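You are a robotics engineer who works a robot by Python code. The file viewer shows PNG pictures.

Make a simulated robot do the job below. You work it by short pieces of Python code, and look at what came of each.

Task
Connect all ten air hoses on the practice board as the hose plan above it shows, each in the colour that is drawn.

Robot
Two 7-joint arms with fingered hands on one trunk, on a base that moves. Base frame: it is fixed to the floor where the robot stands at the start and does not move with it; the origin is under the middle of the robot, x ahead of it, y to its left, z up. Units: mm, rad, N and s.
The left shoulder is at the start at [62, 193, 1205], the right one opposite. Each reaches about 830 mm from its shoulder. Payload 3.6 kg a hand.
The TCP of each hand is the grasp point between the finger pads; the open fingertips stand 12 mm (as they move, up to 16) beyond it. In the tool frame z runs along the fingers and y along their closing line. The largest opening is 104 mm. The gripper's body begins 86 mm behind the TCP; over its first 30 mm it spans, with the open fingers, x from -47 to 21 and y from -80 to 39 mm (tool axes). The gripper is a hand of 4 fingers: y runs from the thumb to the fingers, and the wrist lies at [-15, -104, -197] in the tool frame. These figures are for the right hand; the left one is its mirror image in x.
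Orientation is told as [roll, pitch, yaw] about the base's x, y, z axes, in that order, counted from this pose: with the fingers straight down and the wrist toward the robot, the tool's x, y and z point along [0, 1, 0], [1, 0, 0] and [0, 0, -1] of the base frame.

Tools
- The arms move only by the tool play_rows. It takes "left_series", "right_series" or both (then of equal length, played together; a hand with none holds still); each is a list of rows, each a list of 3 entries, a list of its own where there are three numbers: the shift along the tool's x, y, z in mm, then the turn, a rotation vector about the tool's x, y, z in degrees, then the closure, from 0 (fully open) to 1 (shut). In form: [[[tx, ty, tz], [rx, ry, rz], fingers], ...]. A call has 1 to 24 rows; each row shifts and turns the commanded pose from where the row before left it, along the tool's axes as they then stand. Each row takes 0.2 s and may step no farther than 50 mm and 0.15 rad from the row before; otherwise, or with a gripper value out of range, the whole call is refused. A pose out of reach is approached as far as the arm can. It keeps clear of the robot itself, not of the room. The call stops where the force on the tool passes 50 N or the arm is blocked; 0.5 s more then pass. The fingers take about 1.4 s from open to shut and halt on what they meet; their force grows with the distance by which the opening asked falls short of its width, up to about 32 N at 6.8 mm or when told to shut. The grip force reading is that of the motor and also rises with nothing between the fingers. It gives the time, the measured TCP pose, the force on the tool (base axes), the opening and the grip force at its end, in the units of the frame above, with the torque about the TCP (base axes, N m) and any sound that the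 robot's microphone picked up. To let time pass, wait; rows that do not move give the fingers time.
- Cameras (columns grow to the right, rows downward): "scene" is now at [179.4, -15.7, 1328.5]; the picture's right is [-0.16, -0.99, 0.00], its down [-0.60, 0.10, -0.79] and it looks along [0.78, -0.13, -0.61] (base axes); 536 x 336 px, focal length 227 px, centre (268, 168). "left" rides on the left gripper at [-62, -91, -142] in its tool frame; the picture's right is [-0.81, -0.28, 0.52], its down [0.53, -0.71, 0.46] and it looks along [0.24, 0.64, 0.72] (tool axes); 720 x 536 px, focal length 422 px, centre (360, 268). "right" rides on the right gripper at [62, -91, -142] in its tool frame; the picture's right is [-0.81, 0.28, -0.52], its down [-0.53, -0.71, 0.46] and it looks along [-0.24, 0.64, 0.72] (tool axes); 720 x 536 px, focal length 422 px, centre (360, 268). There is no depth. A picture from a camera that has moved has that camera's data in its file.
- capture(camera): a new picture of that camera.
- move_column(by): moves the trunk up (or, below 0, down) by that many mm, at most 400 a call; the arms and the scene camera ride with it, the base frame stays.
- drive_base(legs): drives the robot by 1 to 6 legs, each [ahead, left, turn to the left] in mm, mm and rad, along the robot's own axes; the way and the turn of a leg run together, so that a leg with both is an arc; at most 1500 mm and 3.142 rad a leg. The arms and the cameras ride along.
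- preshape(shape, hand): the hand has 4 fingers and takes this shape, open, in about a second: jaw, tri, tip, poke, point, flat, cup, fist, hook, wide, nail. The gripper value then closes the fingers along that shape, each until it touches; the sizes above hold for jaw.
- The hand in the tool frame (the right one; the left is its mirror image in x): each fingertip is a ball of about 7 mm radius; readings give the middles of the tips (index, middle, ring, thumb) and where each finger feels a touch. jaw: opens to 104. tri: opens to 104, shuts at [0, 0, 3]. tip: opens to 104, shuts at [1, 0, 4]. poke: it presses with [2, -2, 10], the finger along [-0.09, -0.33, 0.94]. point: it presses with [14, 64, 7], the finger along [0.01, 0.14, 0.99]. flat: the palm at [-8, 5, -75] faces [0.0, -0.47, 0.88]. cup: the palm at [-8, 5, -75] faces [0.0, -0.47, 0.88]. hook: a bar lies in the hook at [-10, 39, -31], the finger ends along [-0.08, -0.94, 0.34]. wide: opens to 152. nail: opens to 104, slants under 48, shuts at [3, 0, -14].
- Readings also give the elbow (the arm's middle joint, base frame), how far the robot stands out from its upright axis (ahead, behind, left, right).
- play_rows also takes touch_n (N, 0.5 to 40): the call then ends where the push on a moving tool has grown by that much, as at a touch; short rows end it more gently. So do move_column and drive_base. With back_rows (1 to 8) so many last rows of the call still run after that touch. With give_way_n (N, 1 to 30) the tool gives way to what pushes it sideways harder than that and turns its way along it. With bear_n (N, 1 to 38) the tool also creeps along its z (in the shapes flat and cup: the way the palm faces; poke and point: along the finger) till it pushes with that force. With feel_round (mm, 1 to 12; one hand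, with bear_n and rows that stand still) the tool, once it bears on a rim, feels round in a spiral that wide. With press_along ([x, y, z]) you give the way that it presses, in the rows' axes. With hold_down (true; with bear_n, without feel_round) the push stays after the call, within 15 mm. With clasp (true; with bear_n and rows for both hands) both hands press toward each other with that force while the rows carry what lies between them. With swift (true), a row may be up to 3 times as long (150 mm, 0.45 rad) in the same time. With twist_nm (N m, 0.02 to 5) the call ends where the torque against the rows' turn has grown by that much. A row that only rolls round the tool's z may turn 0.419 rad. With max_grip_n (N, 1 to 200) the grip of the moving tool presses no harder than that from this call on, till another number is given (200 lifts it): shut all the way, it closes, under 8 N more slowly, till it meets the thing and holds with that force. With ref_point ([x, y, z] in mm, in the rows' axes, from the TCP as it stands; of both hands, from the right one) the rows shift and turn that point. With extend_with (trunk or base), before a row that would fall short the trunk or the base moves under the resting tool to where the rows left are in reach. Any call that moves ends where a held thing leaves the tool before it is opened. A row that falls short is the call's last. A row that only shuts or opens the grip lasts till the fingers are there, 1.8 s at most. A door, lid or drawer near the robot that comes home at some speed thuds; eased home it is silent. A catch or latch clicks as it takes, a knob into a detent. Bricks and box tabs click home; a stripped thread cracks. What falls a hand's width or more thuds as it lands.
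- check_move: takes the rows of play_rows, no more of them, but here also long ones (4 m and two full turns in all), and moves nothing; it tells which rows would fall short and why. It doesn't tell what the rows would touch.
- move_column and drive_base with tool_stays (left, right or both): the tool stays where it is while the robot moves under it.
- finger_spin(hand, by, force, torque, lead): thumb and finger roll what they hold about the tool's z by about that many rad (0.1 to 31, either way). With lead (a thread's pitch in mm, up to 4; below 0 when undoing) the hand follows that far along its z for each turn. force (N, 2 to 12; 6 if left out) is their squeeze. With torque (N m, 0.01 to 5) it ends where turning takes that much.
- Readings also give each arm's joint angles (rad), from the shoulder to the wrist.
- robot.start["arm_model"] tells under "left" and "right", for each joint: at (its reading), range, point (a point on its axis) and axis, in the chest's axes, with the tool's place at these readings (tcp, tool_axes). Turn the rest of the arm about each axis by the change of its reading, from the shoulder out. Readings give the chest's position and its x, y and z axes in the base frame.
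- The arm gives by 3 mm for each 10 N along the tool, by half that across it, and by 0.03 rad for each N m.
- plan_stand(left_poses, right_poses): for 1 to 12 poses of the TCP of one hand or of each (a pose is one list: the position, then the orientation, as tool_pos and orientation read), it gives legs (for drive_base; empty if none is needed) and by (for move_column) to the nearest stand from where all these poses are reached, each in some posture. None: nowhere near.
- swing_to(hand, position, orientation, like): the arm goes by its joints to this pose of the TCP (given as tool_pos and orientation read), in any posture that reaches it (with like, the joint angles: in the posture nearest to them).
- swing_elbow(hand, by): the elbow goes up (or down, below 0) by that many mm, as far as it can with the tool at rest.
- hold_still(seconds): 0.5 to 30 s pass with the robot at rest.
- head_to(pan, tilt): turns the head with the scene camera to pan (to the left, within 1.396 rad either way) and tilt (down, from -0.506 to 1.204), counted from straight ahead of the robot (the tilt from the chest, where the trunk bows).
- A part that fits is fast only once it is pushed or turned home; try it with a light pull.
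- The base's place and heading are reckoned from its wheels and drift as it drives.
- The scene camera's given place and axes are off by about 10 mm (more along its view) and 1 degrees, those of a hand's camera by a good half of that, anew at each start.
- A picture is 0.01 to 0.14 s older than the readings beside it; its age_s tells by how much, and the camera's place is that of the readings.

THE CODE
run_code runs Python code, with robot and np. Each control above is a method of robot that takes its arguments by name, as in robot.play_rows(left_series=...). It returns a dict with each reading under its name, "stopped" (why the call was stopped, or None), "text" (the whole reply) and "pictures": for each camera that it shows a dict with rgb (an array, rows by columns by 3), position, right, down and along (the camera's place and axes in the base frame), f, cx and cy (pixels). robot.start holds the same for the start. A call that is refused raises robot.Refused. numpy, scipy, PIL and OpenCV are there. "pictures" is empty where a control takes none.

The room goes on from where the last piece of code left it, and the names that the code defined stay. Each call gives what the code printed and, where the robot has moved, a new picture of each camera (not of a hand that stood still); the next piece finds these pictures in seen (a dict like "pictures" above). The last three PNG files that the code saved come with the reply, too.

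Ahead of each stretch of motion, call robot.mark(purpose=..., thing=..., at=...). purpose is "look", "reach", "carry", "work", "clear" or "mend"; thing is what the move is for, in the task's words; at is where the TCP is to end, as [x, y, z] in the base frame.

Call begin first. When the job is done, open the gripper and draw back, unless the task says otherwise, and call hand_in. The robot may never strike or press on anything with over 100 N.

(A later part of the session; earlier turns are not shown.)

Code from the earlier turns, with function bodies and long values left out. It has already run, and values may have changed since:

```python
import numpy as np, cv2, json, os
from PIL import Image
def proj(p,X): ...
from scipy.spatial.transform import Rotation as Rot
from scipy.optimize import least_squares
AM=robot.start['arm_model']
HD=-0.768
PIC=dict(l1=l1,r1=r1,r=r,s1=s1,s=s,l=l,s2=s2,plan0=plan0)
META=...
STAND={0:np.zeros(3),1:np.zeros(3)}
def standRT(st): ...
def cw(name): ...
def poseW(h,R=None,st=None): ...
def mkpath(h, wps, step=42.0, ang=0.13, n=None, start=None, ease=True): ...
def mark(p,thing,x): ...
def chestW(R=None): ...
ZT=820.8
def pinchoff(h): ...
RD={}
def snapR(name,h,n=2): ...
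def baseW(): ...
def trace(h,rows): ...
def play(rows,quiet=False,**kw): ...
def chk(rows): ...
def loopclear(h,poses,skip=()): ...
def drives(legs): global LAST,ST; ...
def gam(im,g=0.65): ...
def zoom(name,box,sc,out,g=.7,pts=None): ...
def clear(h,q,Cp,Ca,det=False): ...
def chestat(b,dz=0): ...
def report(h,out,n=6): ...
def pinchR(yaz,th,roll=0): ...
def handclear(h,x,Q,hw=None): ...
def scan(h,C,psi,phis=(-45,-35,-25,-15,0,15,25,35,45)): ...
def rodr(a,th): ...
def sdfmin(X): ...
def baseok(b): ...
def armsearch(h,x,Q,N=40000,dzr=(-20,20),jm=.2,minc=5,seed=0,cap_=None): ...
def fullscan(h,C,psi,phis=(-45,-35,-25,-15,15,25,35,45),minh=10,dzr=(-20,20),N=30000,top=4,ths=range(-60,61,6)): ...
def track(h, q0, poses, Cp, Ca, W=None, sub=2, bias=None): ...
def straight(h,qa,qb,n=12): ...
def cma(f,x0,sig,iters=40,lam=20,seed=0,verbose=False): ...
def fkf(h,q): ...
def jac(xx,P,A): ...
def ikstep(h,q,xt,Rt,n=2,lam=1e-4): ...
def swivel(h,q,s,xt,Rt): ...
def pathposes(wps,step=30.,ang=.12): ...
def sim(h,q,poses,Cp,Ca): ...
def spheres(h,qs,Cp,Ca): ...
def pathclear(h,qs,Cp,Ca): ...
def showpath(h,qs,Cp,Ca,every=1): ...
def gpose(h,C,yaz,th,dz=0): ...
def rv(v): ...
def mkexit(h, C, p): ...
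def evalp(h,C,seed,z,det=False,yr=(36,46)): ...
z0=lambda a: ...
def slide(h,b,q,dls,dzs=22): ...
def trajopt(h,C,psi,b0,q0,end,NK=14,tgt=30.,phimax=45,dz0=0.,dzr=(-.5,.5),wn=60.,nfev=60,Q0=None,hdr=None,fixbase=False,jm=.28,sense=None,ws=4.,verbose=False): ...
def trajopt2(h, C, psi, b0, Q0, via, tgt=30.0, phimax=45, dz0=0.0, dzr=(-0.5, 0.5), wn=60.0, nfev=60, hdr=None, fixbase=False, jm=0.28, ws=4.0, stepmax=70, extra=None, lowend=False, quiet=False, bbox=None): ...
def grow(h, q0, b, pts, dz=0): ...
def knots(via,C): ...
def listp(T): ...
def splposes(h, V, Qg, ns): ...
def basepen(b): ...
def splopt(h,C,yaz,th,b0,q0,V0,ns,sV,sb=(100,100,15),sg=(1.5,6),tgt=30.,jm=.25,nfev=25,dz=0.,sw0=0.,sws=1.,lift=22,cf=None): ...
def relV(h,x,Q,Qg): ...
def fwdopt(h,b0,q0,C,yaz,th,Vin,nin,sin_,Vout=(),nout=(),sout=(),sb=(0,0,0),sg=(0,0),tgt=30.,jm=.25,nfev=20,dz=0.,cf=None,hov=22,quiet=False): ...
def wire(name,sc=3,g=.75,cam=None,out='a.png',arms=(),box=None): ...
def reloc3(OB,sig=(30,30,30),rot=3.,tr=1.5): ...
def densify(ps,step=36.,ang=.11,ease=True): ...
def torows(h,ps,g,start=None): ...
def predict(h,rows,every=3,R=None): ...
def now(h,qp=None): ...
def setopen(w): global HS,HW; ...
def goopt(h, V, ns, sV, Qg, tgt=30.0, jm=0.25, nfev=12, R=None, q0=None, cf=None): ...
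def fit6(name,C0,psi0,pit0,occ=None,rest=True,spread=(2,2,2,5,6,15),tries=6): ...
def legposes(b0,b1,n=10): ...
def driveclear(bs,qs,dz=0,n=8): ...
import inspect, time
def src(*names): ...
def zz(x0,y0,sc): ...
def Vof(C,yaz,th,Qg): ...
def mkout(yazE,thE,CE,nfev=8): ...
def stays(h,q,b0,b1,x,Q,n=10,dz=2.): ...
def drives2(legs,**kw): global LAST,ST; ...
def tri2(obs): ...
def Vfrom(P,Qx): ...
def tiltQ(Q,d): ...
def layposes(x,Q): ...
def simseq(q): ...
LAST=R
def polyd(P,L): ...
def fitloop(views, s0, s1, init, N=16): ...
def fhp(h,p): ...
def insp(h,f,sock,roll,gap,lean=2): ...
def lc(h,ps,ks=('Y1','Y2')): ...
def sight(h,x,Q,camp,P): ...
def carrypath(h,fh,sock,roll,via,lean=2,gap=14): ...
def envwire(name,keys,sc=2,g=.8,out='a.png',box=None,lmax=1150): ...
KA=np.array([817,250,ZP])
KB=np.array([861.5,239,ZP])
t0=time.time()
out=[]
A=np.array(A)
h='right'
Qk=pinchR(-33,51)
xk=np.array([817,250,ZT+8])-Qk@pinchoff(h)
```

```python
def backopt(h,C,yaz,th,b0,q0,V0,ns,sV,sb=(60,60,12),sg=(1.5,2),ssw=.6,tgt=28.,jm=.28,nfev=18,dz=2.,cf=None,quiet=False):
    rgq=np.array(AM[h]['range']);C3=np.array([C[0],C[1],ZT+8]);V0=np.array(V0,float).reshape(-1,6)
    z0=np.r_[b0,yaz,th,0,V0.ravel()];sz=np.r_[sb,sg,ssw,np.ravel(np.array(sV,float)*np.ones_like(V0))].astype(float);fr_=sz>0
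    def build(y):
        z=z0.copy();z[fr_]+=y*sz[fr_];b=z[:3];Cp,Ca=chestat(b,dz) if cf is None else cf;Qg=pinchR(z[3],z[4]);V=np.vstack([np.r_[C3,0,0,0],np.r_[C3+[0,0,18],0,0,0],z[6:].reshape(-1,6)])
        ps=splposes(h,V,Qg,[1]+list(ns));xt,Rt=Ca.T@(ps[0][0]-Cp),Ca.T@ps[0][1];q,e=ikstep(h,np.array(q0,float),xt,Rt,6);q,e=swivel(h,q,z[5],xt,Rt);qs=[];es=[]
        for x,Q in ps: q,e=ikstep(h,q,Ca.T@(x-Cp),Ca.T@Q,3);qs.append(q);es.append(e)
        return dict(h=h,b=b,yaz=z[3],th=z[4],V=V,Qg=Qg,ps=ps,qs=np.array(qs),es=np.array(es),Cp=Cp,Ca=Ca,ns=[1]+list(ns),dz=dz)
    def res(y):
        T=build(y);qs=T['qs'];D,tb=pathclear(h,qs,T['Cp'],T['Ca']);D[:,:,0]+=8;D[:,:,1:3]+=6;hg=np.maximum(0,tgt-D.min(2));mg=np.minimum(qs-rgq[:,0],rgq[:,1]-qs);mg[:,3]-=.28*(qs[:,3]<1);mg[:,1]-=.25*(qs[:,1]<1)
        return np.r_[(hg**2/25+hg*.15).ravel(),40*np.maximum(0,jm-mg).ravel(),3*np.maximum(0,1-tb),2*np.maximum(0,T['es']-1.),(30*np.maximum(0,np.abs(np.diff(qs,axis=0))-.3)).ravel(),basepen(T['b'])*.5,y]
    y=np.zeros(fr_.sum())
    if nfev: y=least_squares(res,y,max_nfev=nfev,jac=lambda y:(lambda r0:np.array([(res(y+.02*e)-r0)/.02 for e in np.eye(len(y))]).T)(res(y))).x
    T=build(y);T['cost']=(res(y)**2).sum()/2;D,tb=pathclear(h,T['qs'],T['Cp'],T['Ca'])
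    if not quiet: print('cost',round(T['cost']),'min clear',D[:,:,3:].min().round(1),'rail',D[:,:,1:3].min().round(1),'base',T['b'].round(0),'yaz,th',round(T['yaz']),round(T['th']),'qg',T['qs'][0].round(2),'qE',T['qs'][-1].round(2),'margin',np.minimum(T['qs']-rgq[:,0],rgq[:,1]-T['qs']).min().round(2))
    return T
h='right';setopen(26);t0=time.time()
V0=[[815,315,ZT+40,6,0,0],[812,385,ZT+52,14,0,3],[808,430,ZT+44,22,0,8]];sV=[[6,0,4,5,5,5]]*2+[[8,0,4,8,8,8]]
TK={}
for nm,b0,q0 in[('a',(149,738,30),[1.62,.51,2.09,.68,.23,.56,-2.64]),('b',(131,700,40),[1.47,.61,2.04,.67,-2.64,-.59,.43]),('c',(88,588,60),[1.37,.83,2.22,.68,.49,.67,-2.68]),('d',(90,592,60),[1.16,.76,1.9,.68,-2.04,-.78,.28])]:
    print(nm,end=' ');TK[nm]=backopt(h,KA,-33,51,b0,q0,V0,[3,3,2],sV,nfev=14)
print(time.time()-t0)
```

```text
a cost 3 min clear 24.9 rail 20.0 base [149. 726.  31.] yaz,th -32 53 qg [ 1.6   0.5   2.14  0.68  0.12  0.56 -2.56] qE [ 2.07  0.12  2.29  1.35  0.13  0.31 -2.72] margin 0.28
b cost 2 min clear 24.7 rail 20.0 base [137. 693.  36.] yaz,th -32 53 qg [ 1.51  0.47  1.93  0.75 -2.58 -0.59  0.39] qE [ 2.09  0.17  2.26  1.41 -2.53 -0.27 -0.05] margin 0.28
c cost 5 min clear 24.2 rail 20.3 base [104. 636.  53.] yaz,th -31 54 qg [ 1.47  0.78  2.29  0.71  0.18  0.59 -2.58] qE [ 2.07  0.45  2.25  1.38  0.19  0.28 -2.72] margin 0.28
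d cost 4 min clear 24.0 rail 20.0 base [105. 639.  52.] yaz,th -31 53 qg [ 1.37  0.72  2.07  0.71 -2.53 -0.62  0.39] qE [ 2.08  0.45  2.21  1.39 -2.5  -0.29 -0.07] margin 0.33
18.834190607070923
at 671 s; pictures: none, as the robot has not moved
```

```python
h='right';setopen(20);t0=time.time();TL={}
for nm in 'abd':
    T=TK[nm];cf=(T['Cp'],T['Ca']);Qs=pinchR(-14,26);xs=np.array([808,424,836.])-Qs@pinchoff(h)
    qs,er=sim(h,T['qs'][-1],densify([T['ps'][-1],(xs,Qs)],step=10,ang=.05),*cf);print(nm);showpath(h,qs[-1:],*cf)
    Vv=np.array([[808,432,900,0,0,0],[805,455,1100,-15,0,-5],[790,470,1280,-25,0,-10],[760,475,1340,-25,0,-15]])
    TL[nm]=goopt(h,Vv,[2,4,4,2],[[2,2,0,3,3,3],[10,10,0,12,12,12],[10,10,0,14,14,14],[10,10,0,15,15,15]],Qs,nfev=10,q0=qs[-1],cf=cf);print(TL[nm]['V'].round(0).tolist());showpath(h,TL[nm]['qs'],*cf,4)
print(time.time()-t0)
```

```text
a
0 tcp [807. 415. 824.] elb [ 608.  661. 1228.] q [ 2.15  0.27  2.45  1.54  0.07 -0.22 -2.81] itip/footL 17 idip/footL 17 mpip/footL 21 tb 9.6
cost 115 min clear 31.9 rail 17.6 qE [ 2.74 -0.02  1.86  0.96 -0.02  1.46 -2.75] margin 0.12
[[808.0, 424.0, 836.0, -0.0, -0.0, -0.0], [809.0, 432.0, 900.0, -2.0, 5.0, -9.0], [814.0, 453.0, 1100.0, -4.0, 6.0, -27.0], [797.0, 462.0, 1280.0, -5.0, -0.0, -40.0], [769.0, 473.0, 1340.0, -9.0, 2.0, -44.0]]
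0 tcp [807. 415. 824.] elb [ 608.  661. 1228.] q [ 2.15  0.27  2.45  1.54  0.07 -0.22 -2.81] itip/footL 17 idip/footL 17 mpip/footL 21 tb 9.5
4 tcp [806. 435. 984.] elb [ 575.  706. 1314.] q [ 2.42  0.07  2.23  1.51  0.12  0.44 -2.76] back1/wall 37 ikn/wall 41 ipip/wall 42 tb 168.4
8 tcp [ 802.  450. 1185.] elb [ 538.  708. 1380.] q [ 2.63 -0.01  2.01  1.25  0.07  1.04 -2.71] back1/wall 38 ikn/wall 47 ipip/wall 51 tb 369.6
12 tcp [ 761.  466. 1330.] elb [ 518.  696. 1411.] q [ 2.74 -0.02  1.86  0.96 -0.02  1.46 -2.75] cam/winframe 47 rpip/board 51 drum1/winframe 61 tb 510.8
b
0 tcp [807. 415. 824.] elb [ 607.  634. 1243.] q [ 2.22  0.37  2.53  1.55 -2.62  0.23 -0.19] itip/footL 17 idip/footL 17 mpip/footL 21 tb 9.6
cost 138 min clear 30.8 rail 17.6 qE [ 2.79 -0.05  1.62  1.17 -2.68 -1.35  0.37] margin 0.04
[[808.0, 424.0, 836.0, -0.0, 0.0, 0.0], [808.0, 432.0, 900.0, -1.0, 6.0, -2.0], [824.0, 447.0, 1100.0, 5.0, 1.0, -16.0], [798.0, 460.0, 1280.0, 14.0, -8.0, -40.0], [770.0, 473.0, 1340.0, 16.0, -9.0, -44.0]]
0 tcp [807. 415. 824.] elb [ 607.  634. 1243.] q [ 2.22  0.37  2.53  1.55 -2.62  0.23 -0.19] itip/footL 17 idip/footL 17 mpip/footL 21 tb 9.5
4 tcp [813. 432. 984.] elb [ 567.  686. 1330.] q [ 2.47  0.12  2.19  1.61 -2.58 -0.28 -0.18] ipip/wall 35 ikn/wall 37 back1/wall 37 tb 168.3
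8 tcp [ 812.  448. 1183.] elb [ 522.  701. 1389.] q [ 2.65 -0.01  1.83  1.41 -2.6  -0.89  0.13] back1/wall 43 ipip/wall 45 ikn/wall 46 tb 371.0
12 tcp [ 767.  471. 1326.] elb [ 490.  691. 1427.] q [ 2.79 -0.05  1.62  1.17 -2.68 -1.35  0.37] rpip/board 34 back2/board 37 rkn/board 37 tb 515.5
d
0 tcp [807. 415. 824.] elb [ 602.  633. 1242.] q [ 2.25  0.65  2.45  1.53 -2.59  0.21 -0.22] itip/footL 17 idip/footL 17 mpip/footL 21 tb 9.6
cost 165 min clear 42.9 rail 17.6 qE [ 2.72 -0.08  1.45  1.53 -2.69 -0.84 -0.11] margin 0.11
[[808.0, 424.0, 836.0, -0.0, 0.0, 0.0], [808.0, 432.0, 900.0, -2.0, 1.0, -2.0], [809.0, 453.0, 1100.0, -13.0, -3.0, -0.0], [793.0, 467.0, 1280.0, -11.0, -10.0, -11.0], [762.0, 474.0, 1340.0, -7.0, -10.0, -16.0]]
0 tcp [807. 415. 824.] elb [ 602.  633. 1242.] q [ 2.25  0.65  2.45  1.53 -2.59  0.21 -0.22] itip/footL 17 idip/footL 17 mpip/footL 21 tb 9.5
4 tcp [807. 432. 985.] elb [ 551.  714. 1321.] q [ 2.46  0.29  2.09  1.74 -2.55 -0.04 -0.23] ipip/wall 44 mpip/wall 49 ikn/wall 49 tb 167.1
8 tcp [ 804.  450. 1186.] elb [ 479.  756. 1382.] q [ 2.62  0.01  1.73  1.74 -2.61 -0.38 -0.24] ipip/wall 51 ikn/wall 57 mpip/wall 57 tb 362.2
12 tcp [ 761.  464. 1329.] elb [ 442.  754. 1415.] q [ 2.72 -0.08  1.45  1.53 -2.69 -0.84 -0.11] rpip/board 61 rkn/board 68 rtip/board 70 tb 504.6
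8.942397832870483
at 671 s; pictures: none, as the robot has not moved
```

```python
h='right';q0=np.array(LAST['right_joint angles']);Cp,Ca=chestW();ENT={}
for nm in 'abd':
    T=TK[nm];cf=(T['Cp'],T['Ca']);xE,QE=T['ps'][-1];qs,er=sim(h,T['qs'][-1],densify([(xE,QE),(xE+[0,25,45],QE)],step=10),*cf);ENT[nm]=qs[-1];print(nm,'entry',qs[-1].round(2));showpath(h,qs[-1:],*cf)
    qq=np.linspace(q0,qs[-1],9);X=np.array([Cp+Ca@fkf(h,q)[0] for q in qq]);print(X.round(0).tolist());D,tb=pathclear(h,qq,Cp,Ca);print(D.min((1,2)).round())
print(np.round(np.array(AM['right']['axis']),2).tolist(),np.round(AM['right']['point']).tolist(),np.round(AM['right']['at'],2))
```

```text
a entry [ 2.19  0.05  2.27  1.44  0.12  0.35 -2.75]
0 tcp [804. 445. 901.] elb [ 586.  721. 1245.] q [ 2.19  0.05  2.27  1.44  0.12  0.35 -2.75] back1/wall 37 ikn/wall 41 ipip/wall 42 tb 81.2
[[558.0, -99.0, 1066.0], [596.0, -102.0, 1318.0], [532.0, -184.0, 1555.0], [401.0, -348.0, 1701.0], [267.0, -557.0, 1705.0], [194.0, -747.0, 1567.0], [212.0, -846.0, 1334.0], [304.0, -809.0, 1088.0], [418.0, -640.0, 901.0]]
[54. 92. 99. 99. 99. 99. 99. 99. 57.]
b entry [ 2.2   0.08  2.21  1.49 -2.55 -0.33 -0.06]
0 tcp [804. 446. 900.] elb [ 579.  712. 1248.] q [ 2.2   0.08  2.21  1.49 -2.55 -0.33 -0.06] back1/wall 40 ikn/wall 42 ipip/wall 42 tb 80.4
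[[558.0, -99.0, 1066.0], [576.0, -107.0, 1353.0], [477.0, -209.0, 1591.0], [323.0, -389.0, 1704.0], [190.0, -594.0, 1663.0], [135.0, -758.0, 1498.0], [171.0, -830.0, 1275.0], [274.0, -791.0, 1060.0], [401.0, -650.0, 900.0]]
[54. 92. 99. 99. 99. 99. 99. 99. 81.]
d entry [ 2.18  0.36  2.14  1.47 -2.52 -0.35 -0.07]
0 tcp [804. 446. 900.] elb [ 574.  714. 1241.] q [ 2.18  0.36  2.14  1.47 -2.52 -0.35 -0.07] back1/wall 40 ikn/wall 42 ipip/wall 42 tb 80.4
[[558.0, -99.0, 1066.0], [584.0, -122.0, 1346.0], [489.0, -230.0, 1584.0], [324.0, -403.0, 1702.0], [161.0, -597.0, 1672.0], [64.0, -757.0, 1515.0], [60.0, -841.0, 1292.0], [141.0, -831.0, 1070.0], [277.0, -732.0, 900.0]]
[54. 93. 99. 99. 99. 99. 99. 99. 99.]
[[0.0, -1.0, 0.0], [-0.84, 0.0, -0.54], [0.54, -0.16, -0.83], [0.12, -0.96, 0.26], [0.07, 0.27, 0.96], [0.14, -0.96, 0.26], [0.88, 0.0, -0.47]] [[20.0, -125.0, 0.0], [20.0, -193.0, 0.0], [70.0, -208.0, -78.0], [212.0, -236.0, -244.0], [247.0, -208.0, -158.0], [260.0, -155.0, 30.0], [308.0, -155.0, 4.0]] [ 0.57  0.16 -0.24  2.5   0.02 -1.98  0.3 ]
at 671 s; pictures: none, as the robot has not moved
```

```python
h='left';x,Q=poseW(h);Qp=Rot.from_rotvec([0,-np.radians(12),0]).as_matrix()@Q
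rows=mkpath(h,[(x+[-28,6,26],Q,.79),(np.array([560,135,1120.]),None,.79),(np.array([490,150,1115.]),Qp,.79)],step=34);qs=predict(h,rows,every=0);print(qs[-1].round(2),loopclear(h,trace(h,rows)))
if 'every row' in chk({h:rows}):
    mark('clear','hose plug in GOLD',np.array([490,150,1115.]));R=play({h:rows});snapR('g3s','scene',3);snapR('g3r','right',3);zoom('g3s',(110,90,330,290),5,'a.png',g=.8)
    mark('look','floor on the way to the last black hose',poseW('right')[0]);R=robot.head_to(pan=1.39,tilt=0.55);LAST=R;snapR('g4s','scene',3);wire('g4s',sc=2,out='b.png')
```

```text
least clearance -36.1 rail 304.3 bench 99.0 joint margin -0.0 err 3.9
[ 1.86  1.04 -1.08  2.29  1.15 -1.87  3.  ] {'Y1': (99, 0), 'B2': (101, 0), 'B1': (193, 0), 'B3': (248, 0), 'Y2': (23, 0), 'K1': (404, 0), 'B4': (166, 0)}
check: every row is in reach
left fingertips at the last pose, as now bent (base frame): [[808.0, 162.0, 1119.0], [777.0, 180.0, 1151.0], [760.0, 187.0, 1147.0], [789.0, 137.0, 1138.0]]
  left ends at [ 490.  150. 1115.] max n tcp 663 cam 670 min z 1078
left t 672.7 tcp [ 489.3  149.  1114.6] yaw/pitch [ 4.4 10.2] F [-0.3 -0.7  0.7] w 22.7 gf 0.1 stop None
    left joints allow a turn about the tool's z of: [0.698, 0.0]
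    stops so far: 1, the hardest at 57 N
at 674 s; pictures: scene, left, a.png, b.png
```

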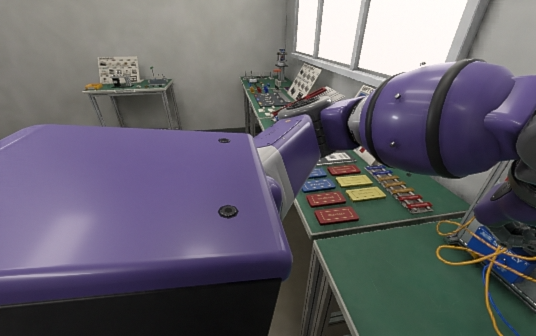

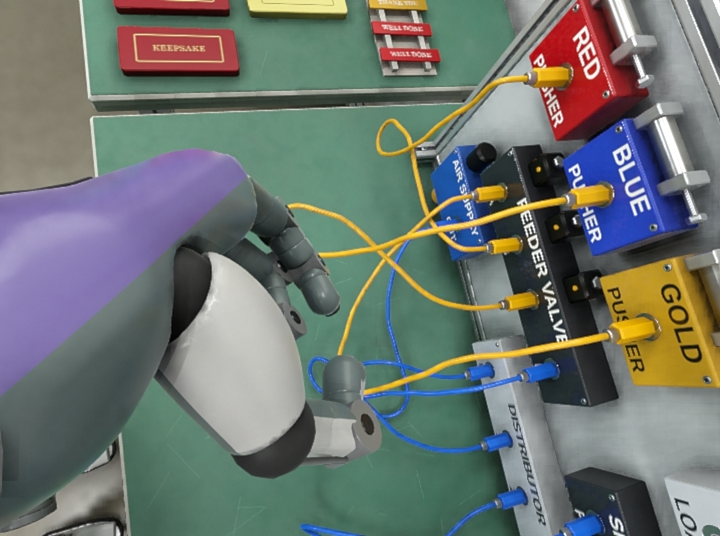

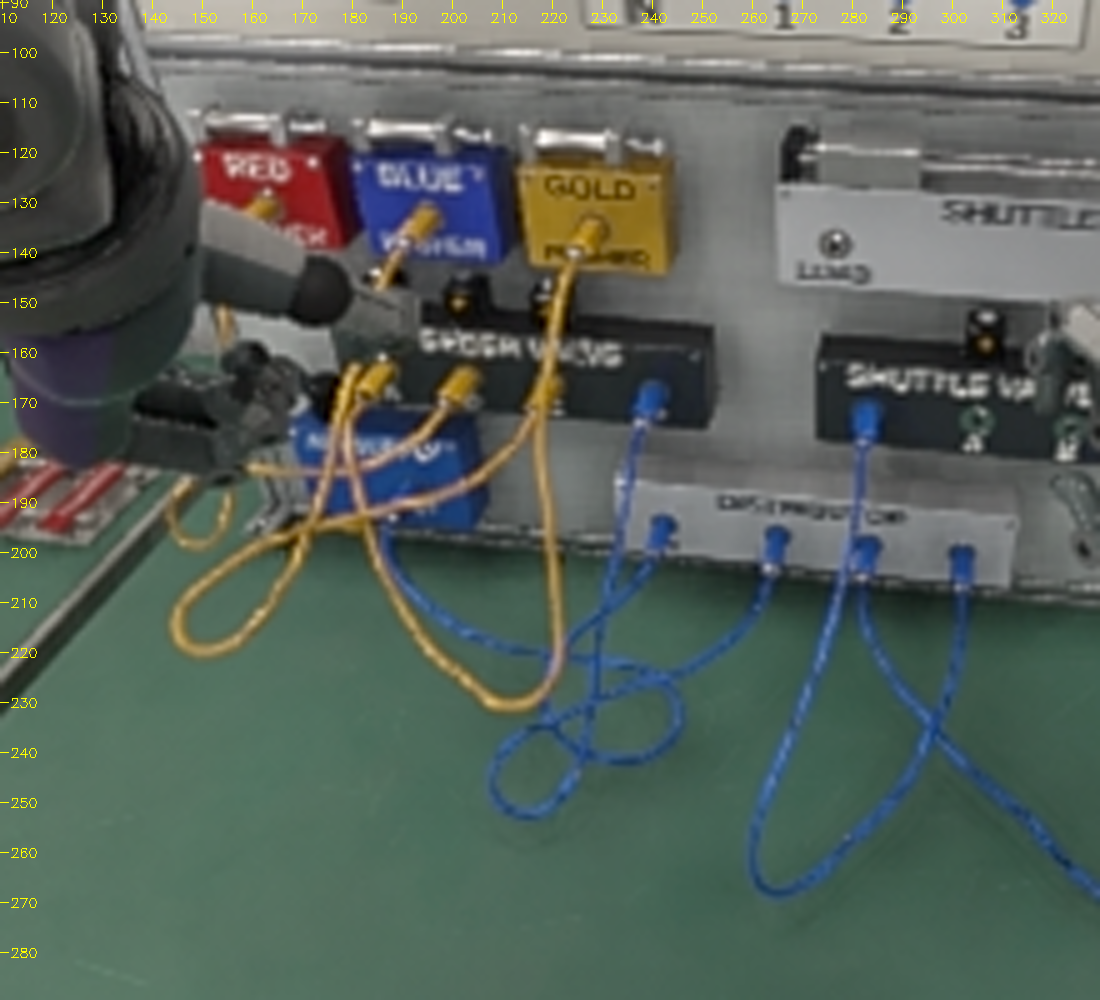

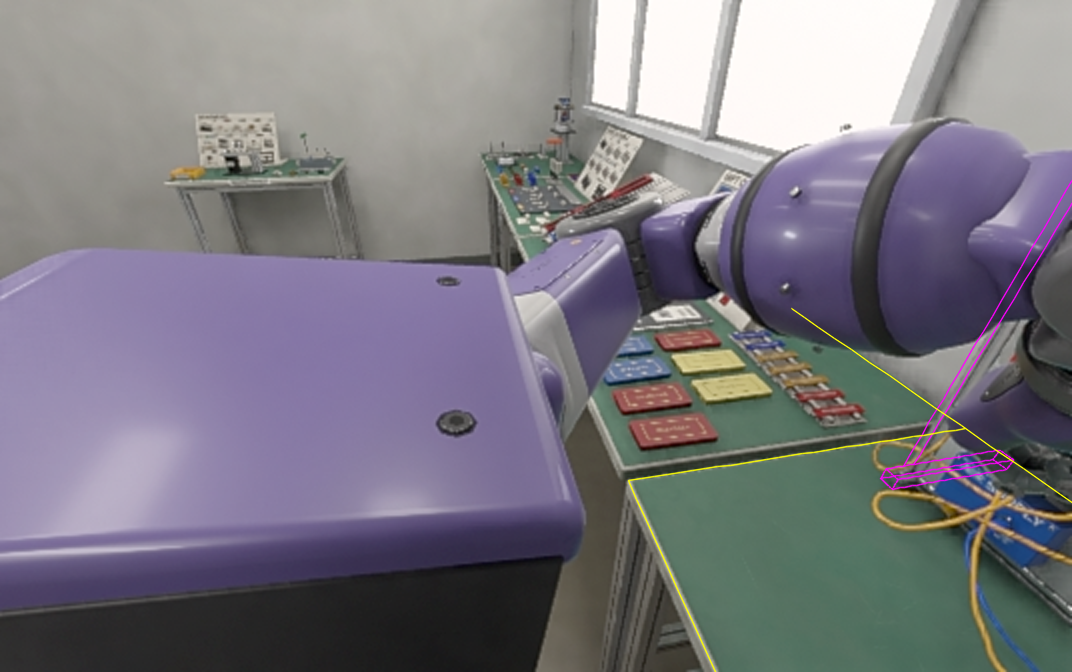

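```python
T=TK['d'];print(T['b'],T['yaz'],T['th'],T['ns'],T['dz']);print(T['V'].round(0));showpath('right',T['qs'],T['Cp'],T['Ca'])
T=TL['d'];print(T['V'].round(0));showpath('right',T['qs'],T['Cp'],T['Ca'])
print(KA,KB)
print(np.array(AM['right']['range']).round(2))
print(LAST['text'])
```

```text
[105.17 638.56  52.45] -31.316585403075102 53.42972873973493 [1, 3, 3, 2] 2.0
[[817. 250. 829.   0.   0.   0.]
 [817. 250. 847.   0.   0.   0.]
 [814. 315. 861.   6.  -1.   0.]
 [812. 385. 874.  14.  -1.   3.]
 [808. 430. 866.  21.  -1.   8.]]
0 tcp [811. 238. 822.] elb [ 577.  566. 1066.] q [ 1.37  0.72  2.07  0.71 -2.53 -0.62  0.39] cam/bench 19 cam/footL 23 f65/board 24 tb 1.2
1 tcp [811. 238. 840.] elb [ 583.  579. 1077.] q [ 1.44  0.7   2.06  0.8  -2.54 -0.58  0.32] back1/wall 25 f65/board 26 f90/board 28 tb 19.2
2 tcp [810. 250. 846.] elb [ 586.  594. 1086.] q [ 1.51  0.67  2.05  0.88 -2.53 -0.56  0.29] back1/wall 26 ikn/wall 31 drum1/board 32 tb 25.6
3 tcp [809. 277. 850.] elb [ 588.  619. 1100.] q [ 1.6   0.61  2.05  0.98 -2.53 -0.53  0.24] back1/wall 27 ikn/wall 33 tip_j/board 35 tb 29.1
4 tcp [808. 304. 853.] elb [ 589.  640. 1115.] q [ 1.68  0.56  2.06  1.06 -2.52 -0.51  0.2 ] back1/wall 29 tip_j/footL 32 tip_j/board 34 tb 32.6
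5 tcp [807. 327. 858.] elb [ 589.  657. 1131.] q [ 1.76  0.52  2.06  1.13 -2.52 -0.5   0.17] tip_j/footL 23 back1/wall 30 ttip/footL 30 tb 37.8
6 tcp [807. 351. 863.] elb [ 588.  673. 1148.] q [ 1.83  0.48  2.07  1.2  -2.52 -0.47  0.12] ttip/footL 25 itip/footL 27 tip_j/footL 28 tb 42.9
7 tcp [807. 375. 865.] elb [ 586.  685. 1166.] q [ 1.91  0.45  2.09  1.26 -2.51 -0.44  0.08] itip/footL 22 idip/footL 24 ttip/footL 28 tb 45.0
8 tcp [806. 398. 862.] elb [ 585.  692. 1186.] q [ 1.98  0.44  2.14  1.32 -2.51 -0.38  0.01] itip/footL 20 idip/footL 22 ttip/footL 31 tb 42.2
9 tcp [804. 421. 855.] elb [ 586.  691. 1209.] q [ 2.08  0.45  2.21  1.39 -2.5  -0.29 -0.07] itip/footL 28 idip/footL 28 ipip/footL 36 tb 35.4
[[ 808.  424.  836.   -0.    0.    0.]
 [ 808.  432.  900.   -2.    1.   -2.]
 [ 809.  453. 1100.  -13.   -3.   -0.]
 [ 793.  467. 1280.  -11.  -10.  -11.]
 [ 762.  474. 1340.   -7.  -10.  -16.]]
0 tcp [807. 415. 824.] elb [ 602.  633. 1242.] q [ 2.25  0.65  2.45  1.53 -2.59  0.21 -0.22] itip/footL 17 idip/footL 17 mpip/footL 21 tb 9.5
1 tcp [807. 419. 853.] elb [ 596.  649. 1260.] q [ 2.3   0.58  2.37  1.57 -2.56  0.14 -0.22] itip/footL 29 idip/footL 32 ttip/footL 37 tb 38.9
2 tcp [806. 423. 888.] elb [ 586.  667. 1281.] q [ 2.36  0.51  2.28  1.63 -2.55  0.08 -0.22] ipip/wall 44 ikn/wall 49 mpip/wall 49 tb 73.9
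3 tcp [807. 427. 933.] elb [ 572.  688. 1303.] q [ 2.42  0.41  2.19  1.69 -2.54  0.03 -0.23] ipip/wall 44 mpip/wall 49 ikn/wall 49 tb 116.9
4 tcp [807. 432. 985.] elb [ 551.  714. 1321.] q [ 2.46  0.29  2.09  1.74 -2.55 -0.04 -0.23] ipip/wall 44 mpip/wall 49 ikn/wall 49 tb 167.1
5 tcp [ 808.  437. 1039.] elb [ 530.  735. 1338.] q [ 2.49  0.19  1.99  1.78 -2.56 -0.1  -0.25] ipip/wall 44 mpip/wall 49 ikn/wall 50 tb 219.4
6 tcp [ 809.  442. 1090.] elb [ 510.  744. 1358.] q [ 2.55  0.12  1.9   1.79 -2.59 -0.17 -0.27] ipip/wall 44 mpip/wall 50 ikn/wall 51 tb 268.9
7 tcp [ 807.  446. 1138.] elb [ 493.  749. 1374.] q [ 2.6   0.06  1.82  1.77 -2.61 -0.26 -0.27] ipip/wall 46 mpip/wall 52 ikn/wall 53 tb 315.8
8 tcp [ 804.  450. 1186.] elb [ 479.  756. 1382.] q [ 2.62  0.01  1.73  1.74 -2.61 -0.38 -0.24] ipip/wall 51 ikn/wall 57 mpip/wall 57 tb 362.2
9 tcp [ 798.  453. 1231.] elb [ 469.  761. 1387.] q [ 2.62 -0.03  1.63  1.68 -2.63 -0.51 -0.19] ipip/wall 57 ikn/wall 63 mpip/wall 65 tb 405.7
10 tcp [ 791.  457. 1270.] elb [ 463.  761. 1392.] q [ 2.64 -0.04  1.55  1.61 -2.65 -0.64 -0.15] ipip/wall 64 ikn/wall 70 mpip/wall 73 tb 444.0
11 tcp [ 779.  461. 1302.] elb [ 454.  758. 1403.] q [ 2.67 -0.06  1.49  1.56 -2.67 -0.74 -0.13] rtip/board 74 rpip/board 76 ipip/wall 77 tb 476.6
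12 tcp [ 761.  464. 1329.] elb [ 442.  754. 1415.] q [ 2.72 -0.08  1.45  1.53 -2.69 -0.84 -0.11] rpip/board 61 rkn/board 68 rtip/board 70 tb 504.6
[817.  250.  826.8] [861.5 239.  826.8]
[[-1.15  2.97]
 [-0.4   2.57]
 [-2.57  2.57]
 [ 0.03  2.51]
 [-2.86  2.86]
 [-2.01  2.01]
 [-3.    3.  ]]
time_s: 674.5
left_tool_pos: [800.4, 142.1, 1115.0]
left_orientation: [-0.691, 0.525, 0.951]
left_contact_force: [-0.5, -0.2, -0.8]
left_moment: [-0.01, 0.04, 0.0]
left_grip_width: 22.7
left_gripper_force: 0.1
left_shape: nail
left_fingertips: [[-2.5, 17.9, -14.6], [7.9, -4.2, -46.0], [25.3, -6.7, -54.9], [-2.3, -19.1, -14.9]]
left_joint angles: [1.873, 1.037, -1.096, 2.292, 1.155, -1.868, 3.014]
left_elbow: [727.9, 475.5, 1196.0]
right_tool_pos: [717.5, -102.6, 1066.4]
right_orientation: [0.004, -1.009, 0.038]
right_contact_force: [0.0, -0.3, -0.4]
right_moment: [-0.02, 0.01, 0.0]
right_grip_width: 22.2
right_gripper_force: 0.0
right_shape: nail
right_fingertips: [[2.6, 19.5, -13.5], [-8.9, -3.5, -47.2], [-25.4, -7.1, -54.3], [1.7, -19.1, -16.3]]
right_joint angles: [1.712, 0.963, -1.665, 2.117, -0.752, -0.625, 2.039]
right_elbow: [249.3, -260.7, 1147.2]
trunk travel left (down, up): [-437.0, 99.0]
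robot x, y, heading: [282.2, 238.7, -0.587]
stands out: [574.0, 260.0, 517.0, 496.0]
chest position: [315.0, 213.4, 1215.2]
chest axes: [[0.755, -0.5057, -0.4174], [0.5565, 0.8309, 0.0], [0.3468, -0.2322, 0.9087]]
head pan, tilt: [1.389, 0.548]
stops so far: 1, the hardest at 57 N
at 674 s; pictures: none, as the robot has not moved
```

```python
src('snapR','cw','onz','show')
import inspect
r=robot.capture(camera='scene')
p=r['pictures']['scene'];Image.fromarray(cv2.resize(gam(p['rgb'],.8),None,fx=2.5,fy=2.5,interpolation=cv2.INTER_CUBIC)).save('a.png')
print(p['position'],p['along'])
qL=np.array(LAST['left_joint angles']);qR=np.array(LAST['right_joint angles'])
driveclear([(5,-60,0),(-195,-60,0),(-290,700,52)],{'left':qL,'right':qR})
driveclear([(-290,700,52),(105,639,52)],{'left':qL,'right':ENT['d']})
print(list(PIC)[-25:])
```

```text
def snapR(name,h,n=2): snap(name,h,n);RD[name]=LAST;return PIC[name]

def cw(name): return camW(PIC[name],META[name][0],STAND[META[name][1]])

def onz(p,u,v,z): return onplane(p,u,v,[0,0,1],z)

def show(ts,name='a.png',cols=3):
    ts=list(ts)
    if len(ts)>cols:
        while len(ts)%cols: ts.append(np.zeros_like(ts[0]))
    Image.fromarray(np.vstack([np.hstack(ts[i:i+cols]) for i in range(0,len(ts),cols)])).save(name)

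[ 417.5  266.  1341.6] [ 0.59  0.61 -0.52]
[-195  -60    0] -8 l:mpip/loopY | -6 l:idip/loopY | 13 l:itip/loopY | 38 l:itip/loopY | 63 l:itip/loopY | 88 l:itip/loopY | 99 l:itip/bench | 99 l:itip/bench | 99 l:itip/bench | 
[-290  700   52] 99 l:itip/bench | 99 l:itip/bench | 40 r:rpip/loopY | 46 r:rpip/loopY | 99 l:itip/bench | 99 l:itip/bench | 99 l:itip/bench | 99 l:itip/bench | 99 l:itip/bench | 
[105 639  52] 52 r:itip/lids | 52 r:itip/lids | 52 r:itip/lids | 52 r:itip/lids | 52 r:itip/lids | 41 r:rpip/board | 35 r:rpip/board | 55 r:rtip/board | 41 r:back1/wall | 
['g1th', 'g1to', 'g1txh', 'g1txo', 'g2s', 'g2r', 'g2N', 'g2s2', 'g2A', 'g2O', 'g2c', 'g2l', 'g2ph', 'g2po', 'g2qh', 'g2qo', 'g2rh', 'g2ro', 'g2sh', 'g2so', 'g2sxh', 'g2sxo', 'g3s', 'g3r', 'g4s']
at 674 s; pictures: a.png
```

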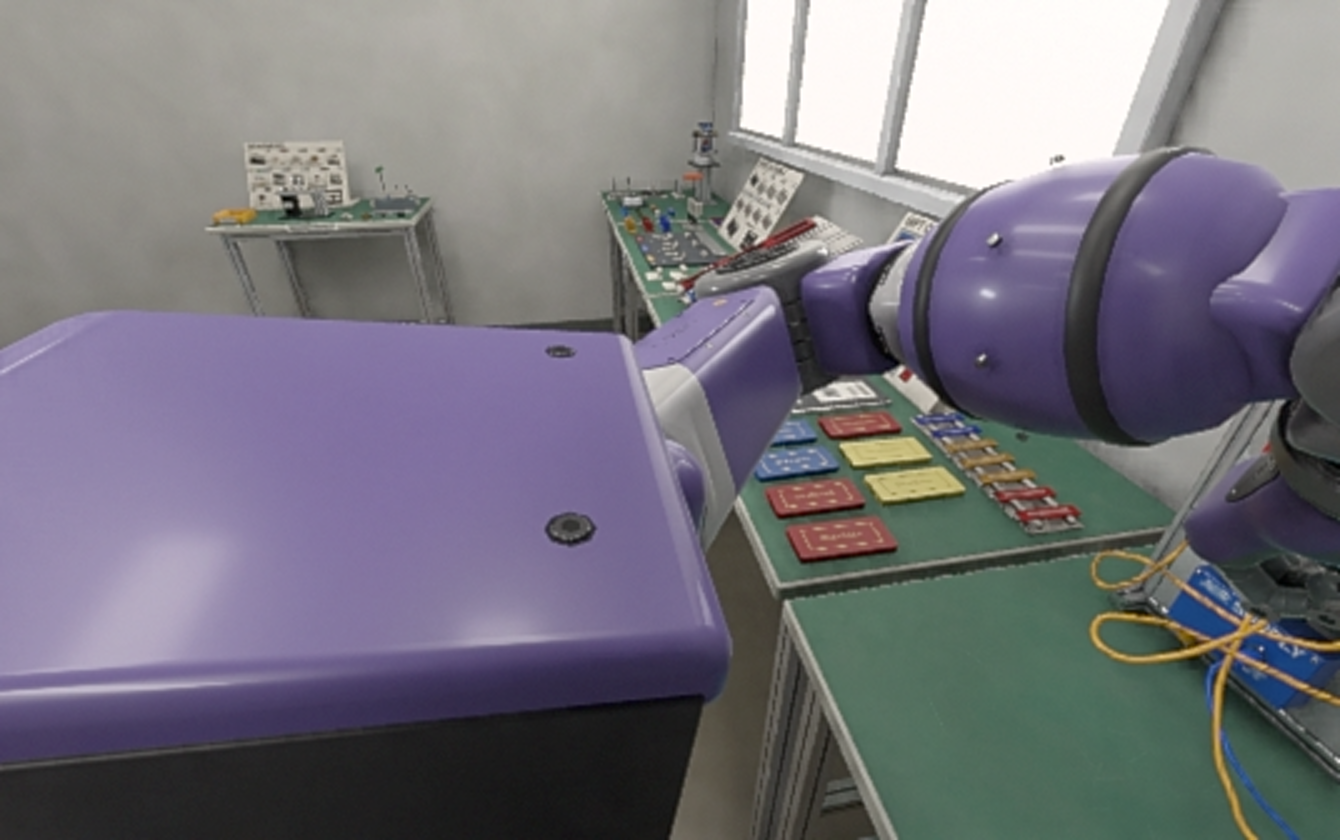

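```python
T=TK['d'];Cp,Ca=T['Cp'],T['Ca'];Qg=T['Qg'];h='right'
setopen(28)
driveclear([(5,-60,0),(-175,-60,0),(105,639,52.4)],{'left':qL,'right':qR},n=12)
driveclear([(5,-60,0),(-175,-60,0),(-150,560,52.4),(105,639,52.4)],{'left':qL,'right':qR},n=8)
# backwards from the strip
V=np.array([T['V'][-1],[800,470,930,21,-1,8],[740,540,1010,21,-1,15],[600,600,1090,21,-1,25],[480,620,1120,21,-1,30]],float)
ps=splposes(h,V,Qg,[3,4,4,4]);qs,er=sim(h,T['qs'][-1],ps,Cp,Ca);showpath(h,qs,Cp,Ca,2);print(er)
for qt in (qs[-1],qs[-5],ENT['d']):
    print('---');qq=np.linspace(qR,qt,11);showpath(h,qq,Cp,Ca,1)
```

```text
[-175  -60    0] -8 l:mpip/loopY | -7 l:idip/loopY | -5 l:itip/loopY | 8 l:itip/loopY | 23 l:itip/loopY | 38 l:itip/loopY | 53 l:itip/loopY | 68 l:itip/loopY | 83 l:itip/loopY | 98 l:itip/loopY | 99 l:itip/bench | 99 l:itip/bench | 99 l:itip/bench | 
[105. 639.  52.] 99 l:itip/bench | 99 l:itip/bench | 56 r:idip/loopY | -29 r:itip/loopY | -62 r:ttip/loopY | -68 r:tmid/loopY | -67 r:f90/loopY | -67 r:f120/loopY | -67 r:f120/loopY BASE13 | -39 r:f180/loopY BASE24 | -33 r:elbow/loopY BASE33 | 33 r:elbow/loopY BASE26 | 75 r:f120/card | 
[-175  -60    0] -8 l:mpip/loopY | -7 l:idip/loopY | 8 l:itip/loopY | 30 l:itip/loopY | 53 l:itip/loopY | 75 l:itip/loopY | 98 l:itip/loopY | 99 l:itip/bench | 99 l:itip/bench | 
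[-150.  560.   52.] 99 l:itip/bench | 99 l:itip/bench | 8 r:rpip/loopY | 5 r:rpip/loopY | 25 r:back2/loopY | 46 r:f120/loopY | 29 r:elbow/loopY | 31 r:elbow/loopY | 98 r:elbow/loopY | 
[105. 639.  52.] 98 r:elbow/loopY | 87 r:elbow/loopY | 82 r:elbow/loopY | 85 r:elbow/loopY | 94 r:elbow/loopY | 99 l:itip/bench | 99 l:itip/bench | 99 l:itip/bench | 75 r:f120/card | 
0 tcp [804. 421. 855.] elb [ 586.  691. 1209.] q [ 2.08  0.45  2.21  1.39 -2.5  -0.29 -0.07] itip/footL 26 idip/footL 27 ipip/footL 36 tb 34.9
2 tcp [800. 446. 898.] elb [ 572.  717. 1239.] q [ 2.17  0.34  2.14  1.48 -2.52 -0.35 -0.07] back1/wall 44 ipip/wall 44 ikn/wall 46 tb 78.3
4 tcp [788. 477. 940.] elb [ 549.  745. 1272.] q [ 2.27  0.22  2.09  1.6  -2.54 -0.38 -0.07] ipip/wall 56 back1/wall 56 ikn/wall 58 tb 119.8
6 tcp [757. 513. 980.] elb [ 509.  774. 1317.] q [ 2.41  0.06  2.09  1.8  -2.55 -0.32 -0.13] cam/card 76 ipip/wall 87 back1/wall 91 tb 160.0
8 tcp [ 710.  547. 1021.] elb [ 449.  795. 1363.] q [ 2.58 -0.13  2.12  2.04 -2.57 -0.26 -0.18] cam/card 65 itip/bench 99 ikn/bench 99 tb 202.2
10 tcp [ 635.  579. 1064.] elb [ 351.  807. 1405.] q [ 2.79 -0.41  2.19  2.33 -2.58 -0.24 -0.23] itip/bench 99 ipip/bench 99 mtip/bench 99 tb 246.3
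12 tcp [ 568.  597. 1090.] elb [ 255.  803. 1413.] q [ 2.99 -0.66  2.3   2.53 -2.58 -0.3  -0.25] itip/bench 99 mtip/bench 99 rtip/bench 99 tb 272.2
14 tcp [ 508.  608. 1106.] elb [ 161.  788. 1387.] q [ 3.23 -0.94  2.44  2.67 -2.55 -0.46 -0.26] itip/bench 99 mtip/bench 99 thenar/bench 99 tb 288.6
15 tcp [ 480.  610. 1109.] elb [ 119.  778. 1359.] q [ 3.37 -1.08  2.55  2.72 -2.52 -0.58 -0.29] itip/bench 99 mtip/bench 99 palm/bench 99 tb 292.0
6.342965805999276
---
0 tcp [ 475. 1055. 1065.] elb [ 605.  577. 1146.] q [ 1.71  0.96 -1.66  2.12 -0.75 -0.62  2.04] f120/card 75 f150/card 80 f90/card 89 tb 204.5
1 tcp [ 378. 1050. 1378.] elb [ 601.  646. 1185.] q [ 1.88  0.76 -1.24  2.18 -0.93 -0.62  1.81] itip/bench 99 rtip/bench 99 mtip/bench 99 tb 482.5
2 tcp [ 285.  865. 1602.] elb [ 581.  700. 1238.] q [ 2.04  0.55 -0.82  2.24 -1.11 -0.62  1.57] itip/bench 99 mpip/bench 99 rpip/bench 99 tb 662.1
3 tcp [ 259.  600. 1671.] elb [ 547.  738. 1294.] q [ 2.21  0.35 -0.4   2.3  -1.28 -0.61  1.34] itip/bench 99 mpip/bench 99 rpip/bench 99 tb 711.7
4 tcp [ 323.  383. 1600.] elb [ 502.  762. 1346.] q [ 2.38  0.14  0.02  2.36 -1.46 -0.61  1.11] mtip/bench 99 rtip/bench 99 palm/bench 99 tb 669.1
5 tcp [ 443.  295. 1461.] elb [ 447.  776. 1390.] q [ 2.54 -0.06  0.44  2.42 -1.64 -0.6   0.87] itip/bench 99 mtip/bench 99 rtip/bench 99 tb 571.4
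6 tcp [ 554.  341. 1328.] elb [ 384.  783. 1420.] q [ 2.71 -0.27  0.86  2.48 -1.81 -0.6   0.64] itip/bench 99 mtip/bench 99 rtip/bench 99 tb 471.6
7 tcp [ 602.  459. 1234.] elb [ 315.  785. 1435.] q [ 2.88 -0.47  1.28  2.54 -1.99 -0.59  0.41] itip/bench 99 palm/bench 99 ikn/bench 99 tb 404.9
8 tcp [ 580.  568. 1173.] elb [ 244.  784. 1430.] q [ 3.04 -0.67  1.7   2.6  -2.17 -0.59  0.17] itip/bench 99 mtip/bench 99 ikn/bench 99 tb 362.9
9 tcp [ 526.  620. 1131.] elb [ 176.  781. 1405.] q [ 3.21 -0.88  2.12  2.66 -2.34 -0.58 -0.06] itip/bench 99 mtip/bench 99 palm/bench 99 tb 319.1
10 tcp [ 480.  610. 1109.] elb [ 119.  778. 1359.] q [ 3.37 -1.08  2.55  2.72 -2.52 -0.58 -0.29] itip/bench 99 mtip/bench 99 palm/bench 99 tb 292.0
---
0 tcp [ 475. 1055. 1065.] elb [ 605.  577. 1146.] q [ 1.71  0.96 -1.66  2.12 -0.75 -0.62  2.04] f120/card 75 f150/card 80 f90/card 89 tb 204.5
1 tcp [ 411. 1063. 1336.] elb [ 604.  628. 1175.] q [ 1.83  0.81 -1.27  2.15 -0.93 -0.59  1.81] itip/bench 99 mtip/bench 99 rtip/bench 99 tb 449.2
2 tcp [ 344.  933. 1557.] elb [ 594.  671. 1211.] q [ 1.95  0.66 -0.88  2.18 -1.12 -0.55  1.58] itip/bench 99 rtip/bench 99 thenar/bench 99 tb 628.1
3 tcp [ 311.  718. 1673.] elb [ 578.  704. 1250.] q [ 2.07  0.51 -0.49  2.22 -1.3  -0.51  1.36] itip/bench 99 mtip/bench 99 tmcp/bench 99 tb 712.2
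4 tcp [ 332.  496. 1669.] elb [ 555.  729. 1288.] q [ 2.19  0.36 -0.1   2.25 -1.48 -0.48  1.13] itip/bench 99 mpip/bench 99 rtip/bench 99 tb 718.9
5 tcp [ 404.  335. 1571.] elb [ 527.  749. 1323.] q [ 2.3   0.21  0.29  2.28 -1.67 -0.44  0.9 ] itip/bench 99 mpip/bench 99 rtip/bench 99 tb 669.7
6 tcp [ 500.  274. 1430.] elb [ 494.  765. 1354.] q [ 2.42  0.06  0.68  2.31 -1.85 -0.4   0.67] itip/bench 99 mtip/bench 99 rtip/bench 99 tb 587.3
7 tcp [ 582.  308. 1292.] elb [ 455.  779. 1379.] q [ 2.54 -0.09  1.07  2.35 -2.03 -0.37  0.44] itip/bench 99 mtip/bench 99 rtip/bench 99 tb 461.4
8 tcp [ 625.  399. 1187.] elb [ 410.  792. 1398.] q [ 2.66 -0.24  1.46  2.38 -2.21 -0.33  0.22] idip/comp 71 itip/comp 71 idip/board 73 tb 360.1
9 tcp [ 626.  503. 1119.] elb [ 358.  801. 1410.] q [ 2.78 -0.39  1.85  2.41 -2.4  -0.29 -0.01] rpip/board 91 ipip/board 92 mpip/board 92 tb 299.0
10 tcp [ 599.  590. 1079.] elb [ 301.  806. 1413.] q [ 2.9  -0.54  2.24  2.44 -2.58 -0.26 -0.24] itip/bench 99 rtip/bench 99 ikn/bench 99 tb 261.4
---
0 tcp [ 475. 1055. 1065.] elb [ 605.  577. 1146.] q [ 1.71  0.96 -1.66  2.12 -0.75 -0.62  2.04] f120/card 75 f150/card 80 f90/card 89 tb 204.5
1 tcp [ 504. 1073. 1289.] elb [ 606.  599. 1162.] q [ 1.76  0.9  -1.28  2.05 -0.93 -0.6   1.83] f150/card 96 f120/card 98 mtip/bench 99 tb 410.1
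2 tcp [ 526.  994. 1498.] elb [ 606.  616. 1180.] q [ 1.81  0.84 -0.9   1.99 -1.11 -0.57  1.62] itip/bench 99 mtip/bench 99 rtip/bench 99 tb 577.8
3 tcp [ 550.  835. 1647.] elb [ 605.  628. 1197.] q [ 1.85  0.78 -0.52  1.92 -1.28 -0.54  1.41] itip/bench 99 mpip/bench 99 rpip/bench 99 tb 700.6
4 tcp [ 583.  634. 1708.] elb [ 604.  637. 1211.] q [ 1.9   0.72 -0.14  1.86 -1.46 -0.51  1.19] itip/bench 99 mtip/bench 99 rtip/bench 99 tb 758.0
5 tcp [ 628.  439. 1672.] elb [ 602.  644. 1221.] q [ 1.95  0.66  0.24  1.79 -1.64 -0.49  0.98] itip/bench 99 rpip/bench 99 mpip/bench 99 tb 752.5
6 tcp [ 681.  290. 1554.] elb [ 599.  652. 1228.] q [ 1.99  0.6   0.62  1.73 -1.81 -0.46  0.77] tip_j/board 68 tmid/board 68 tmcp/board 71 tb 679.1
7 tcp [ 734.  215. 1385.] elb [ 596.  662. 1232.] q [ 2.04  0.54  1.    1.66 -1.99 -0.43  0.56] tmcp/board -24 thenar/board -23 idip/board -16 tb 524.2
8 tcp [ 778.  222. 1200.] elb [ 591.  676. 1234.] q [ 2.09  0.48  1.38  1.6  -2.17 -0.4   0.35] link6/board -34 flange/board -28 palm2/board -21 tb 352.6
9 tcp [ 803.  305. 1031.] elb [ 584.  694. 1237.] q [ 2.13  0.42  1.76  1.53 -2.34 -0.38  0.14] flange/board 16 palm2/board 19 link6/board 23 tb 202.4
10 tcp [804. 446. 900.] elb [ 574.  714. 1241.] q [ 2.18  0.36  2.14  1.47 -2.52 -0.35 -0.07] ipip/wall 40 back1/wall 40 ikn/wall 42 tb 79.9
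at 674 s; pictures: none, as the robot has not moved
```

```python
QE=qs[6].copy();print(QE.round(2))
b1=np.array([-215,-60,0.3]);b2=np.array([-350,700,52.4])
driveclear([baseW(),b1,b2],{'left':qL,'right':qR},n=10)
driveclear([b2,T['b']],{'left':qL,'right':QE},n=10)
showpath(h,np.linspace(qR,QE,11),*chestat(b2,2),2)
def legbetween(b,b1):
    th=np.radians(b1[2]-b[2]);d=np.array(b1[:2])-b[:2];a=-np.radians(b[2])-th/2
    v=np.array([[np.cos(a),-np.sin(a)],[np.sin(a),np.cos(a)]])@d/(np.sinc(th/2/np.pi));return [float(v[0]),float(v[1]),float(th)]
legs=[legbetween(baseW(),b1),legbetween(b1,b2)];print(legs)
mark('reach','black hose behind the board',[811,238,822])
R=drives(legs)
LAST=robot.head_to(pan=-0.9,tilt=0.45)
snapR('k1s','scene');wire('k1s',sc=2.5 if False else 3)
print(LAST['text'])
```

```text
[ 2.41  0.06  2.09  1.8  -2.55 -0.32 -0.13]
[-215.  -60.    0.] -8 l:mpip/loopY | -7 l:idip/loopY | 8 l:itip/loopY | 30 l:itip/loopY | 52 l:itip/loopY | 74 l:itip/loopY | 96 l:itip/loopY | 99 l:itip/bench | 99 l:itip/bench | 99 l:itip/bench | 99 l:itip/bench | 
[-350.  700.   52.] 99 l:itip/bench | 99 l:itip/bench | 73 r:rpip/loopY | 72 r:rpip/loopY | 85 r:rpip/loopY | 99 l:itip/bench | 99 l:itip/bench | 99 l:itip/bench | 99 l:itip/bench | 99 l:itip/bench | 99 l:itip/bench | 
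[105. 639.  52.] 99 l:itip/bench | 99 l:itip/bench | 99 l:itip/bench | 99 l:itip/bench | 99 l:itip/bench | 99 l:itip/bench | 99 l:itip/bench | 99 l:itip/bench | 77 r:cam/card | 70 r:cam/card | 76 r:cam/card BASE1 | 
0 tcp [  20. 1116. 1065.] elb [ 149.  638. 1146.] q [ 1.71  0.96 -1.66  2.12 -0.75 -0.62  2.04] itip/bench 99 mtip/bench 99 rtip/bench 99 tb 361.5
2 tcp [   7. 1047. 1516.] elb [ 148.  696. 1188.] q [ 1.85  0.78 -0.91  2.05 -1.11 -0.56  1.61] itip/bench 99 mpip/bench 99 rtip/bench 99 tb 667.9
4 tcp [  29.  675. 1715.] elb [ 138.  732. 1233.] q [ 1.99  0.6  -0.16  1.99 -1.47 -0.5   1.17] itip/bench 99 mtip/bench 99 rtip/bench 99 tb 823.4
6 tcp [ 144.  356. 1550.] elb [ 121.  761. 1266.] q [ 2.13  0.42  0.59  1.93 -1.83 -0.44  0.74] itip/bench 99 idip/bench 99 mpip/bench 99 tb 708.5
8 tcp [ 273.  339. 1226.] elb [  96.  794. 1292.] q [ 2.27  0.24  1.34  1.87 -2.19 -0.38  0.3 ] itip/bench 99 mtip/bench 99 rtip/bench 99 tb 386.3
10 tcp [302. 574. 980.] elb [  54.  835. 1317.] q [ 2.41  0.06  2.09  1.8  -2.55 -0.32 -0.13] itip/bench 99 palm/bench 99 mpip/bench 99 tb 160.0
[[-220.09698292365863, 1.1524356392954493, 0.0], [223.99283625252858, 767.112798403857, 0.9093165402890457]]
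drive None [-356.5  698.5   53.9]
time_s: 685.7
left_tool_pos: [792.6, 1437.8, 1116.2]
left_orientation: [-0.69, 0.525, 1.887]
left_contact_force: [0.2, -0.9, 0.6]
left_moment: [-0.03, -0.02, -0.03]
left_grip_width: 22.7
left_gripper_force: 0.0
left_shape: nail
left_fingertips: [[-2.5, 17.9, -14.6], [7.9, -4.2, -46.0], [25.3, -6.7, -54.9], [-2.3, -19.1, -14.9]]
left_joint angles: [1.873, 1.037, -1.096, 2.29, 1.155, -1.868, 3.012]
left_elbow: [481.7, 1578.9, 1196.5]
right_tool_pos: [939.6, 1223.9, 1065.5]
right_orientation: [0.004, -1.011, 0.972]
right_contact_force: [0.4, -0.4, 0.6]
right_moment: [0.01, 0.0, 0.02]
right_grip_width: 22.2
right_gripper_force: 0.1
right_shape: nail
right_fingertips: [[2.6, 19.5, -13.5], [-8.9, -3.5, -47.2], [-25.4, -7.1, -54.3], [1.7, -19.1, -16.3]]
right_joint angles: [1.712, 0.965, -1.665, 2.117, -0.752, -0.625, 2.039]
right_elbow: [790.4, 751.2, 1146.1]
trunk travel left (down, up): [-438.0, 98.0]
robot x, y, heading: [405.8, 1069.9, 0.349]
stands out: [573.0, 260.0, 517.0, 497.0]
chest position: [445.3, 1086.9, 1215.9]
chest axes: [[0.8549, 0.3081, -0.4174], [-0.339, 0.9408, 0.0], [0.3926, 0.1415, 0.9087]]
head pan, tilt: [-0.902, 0.452]
stops so far: 1, the hardest at 57 N
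at 686 s; pictures: scene, right, left, a.png
```

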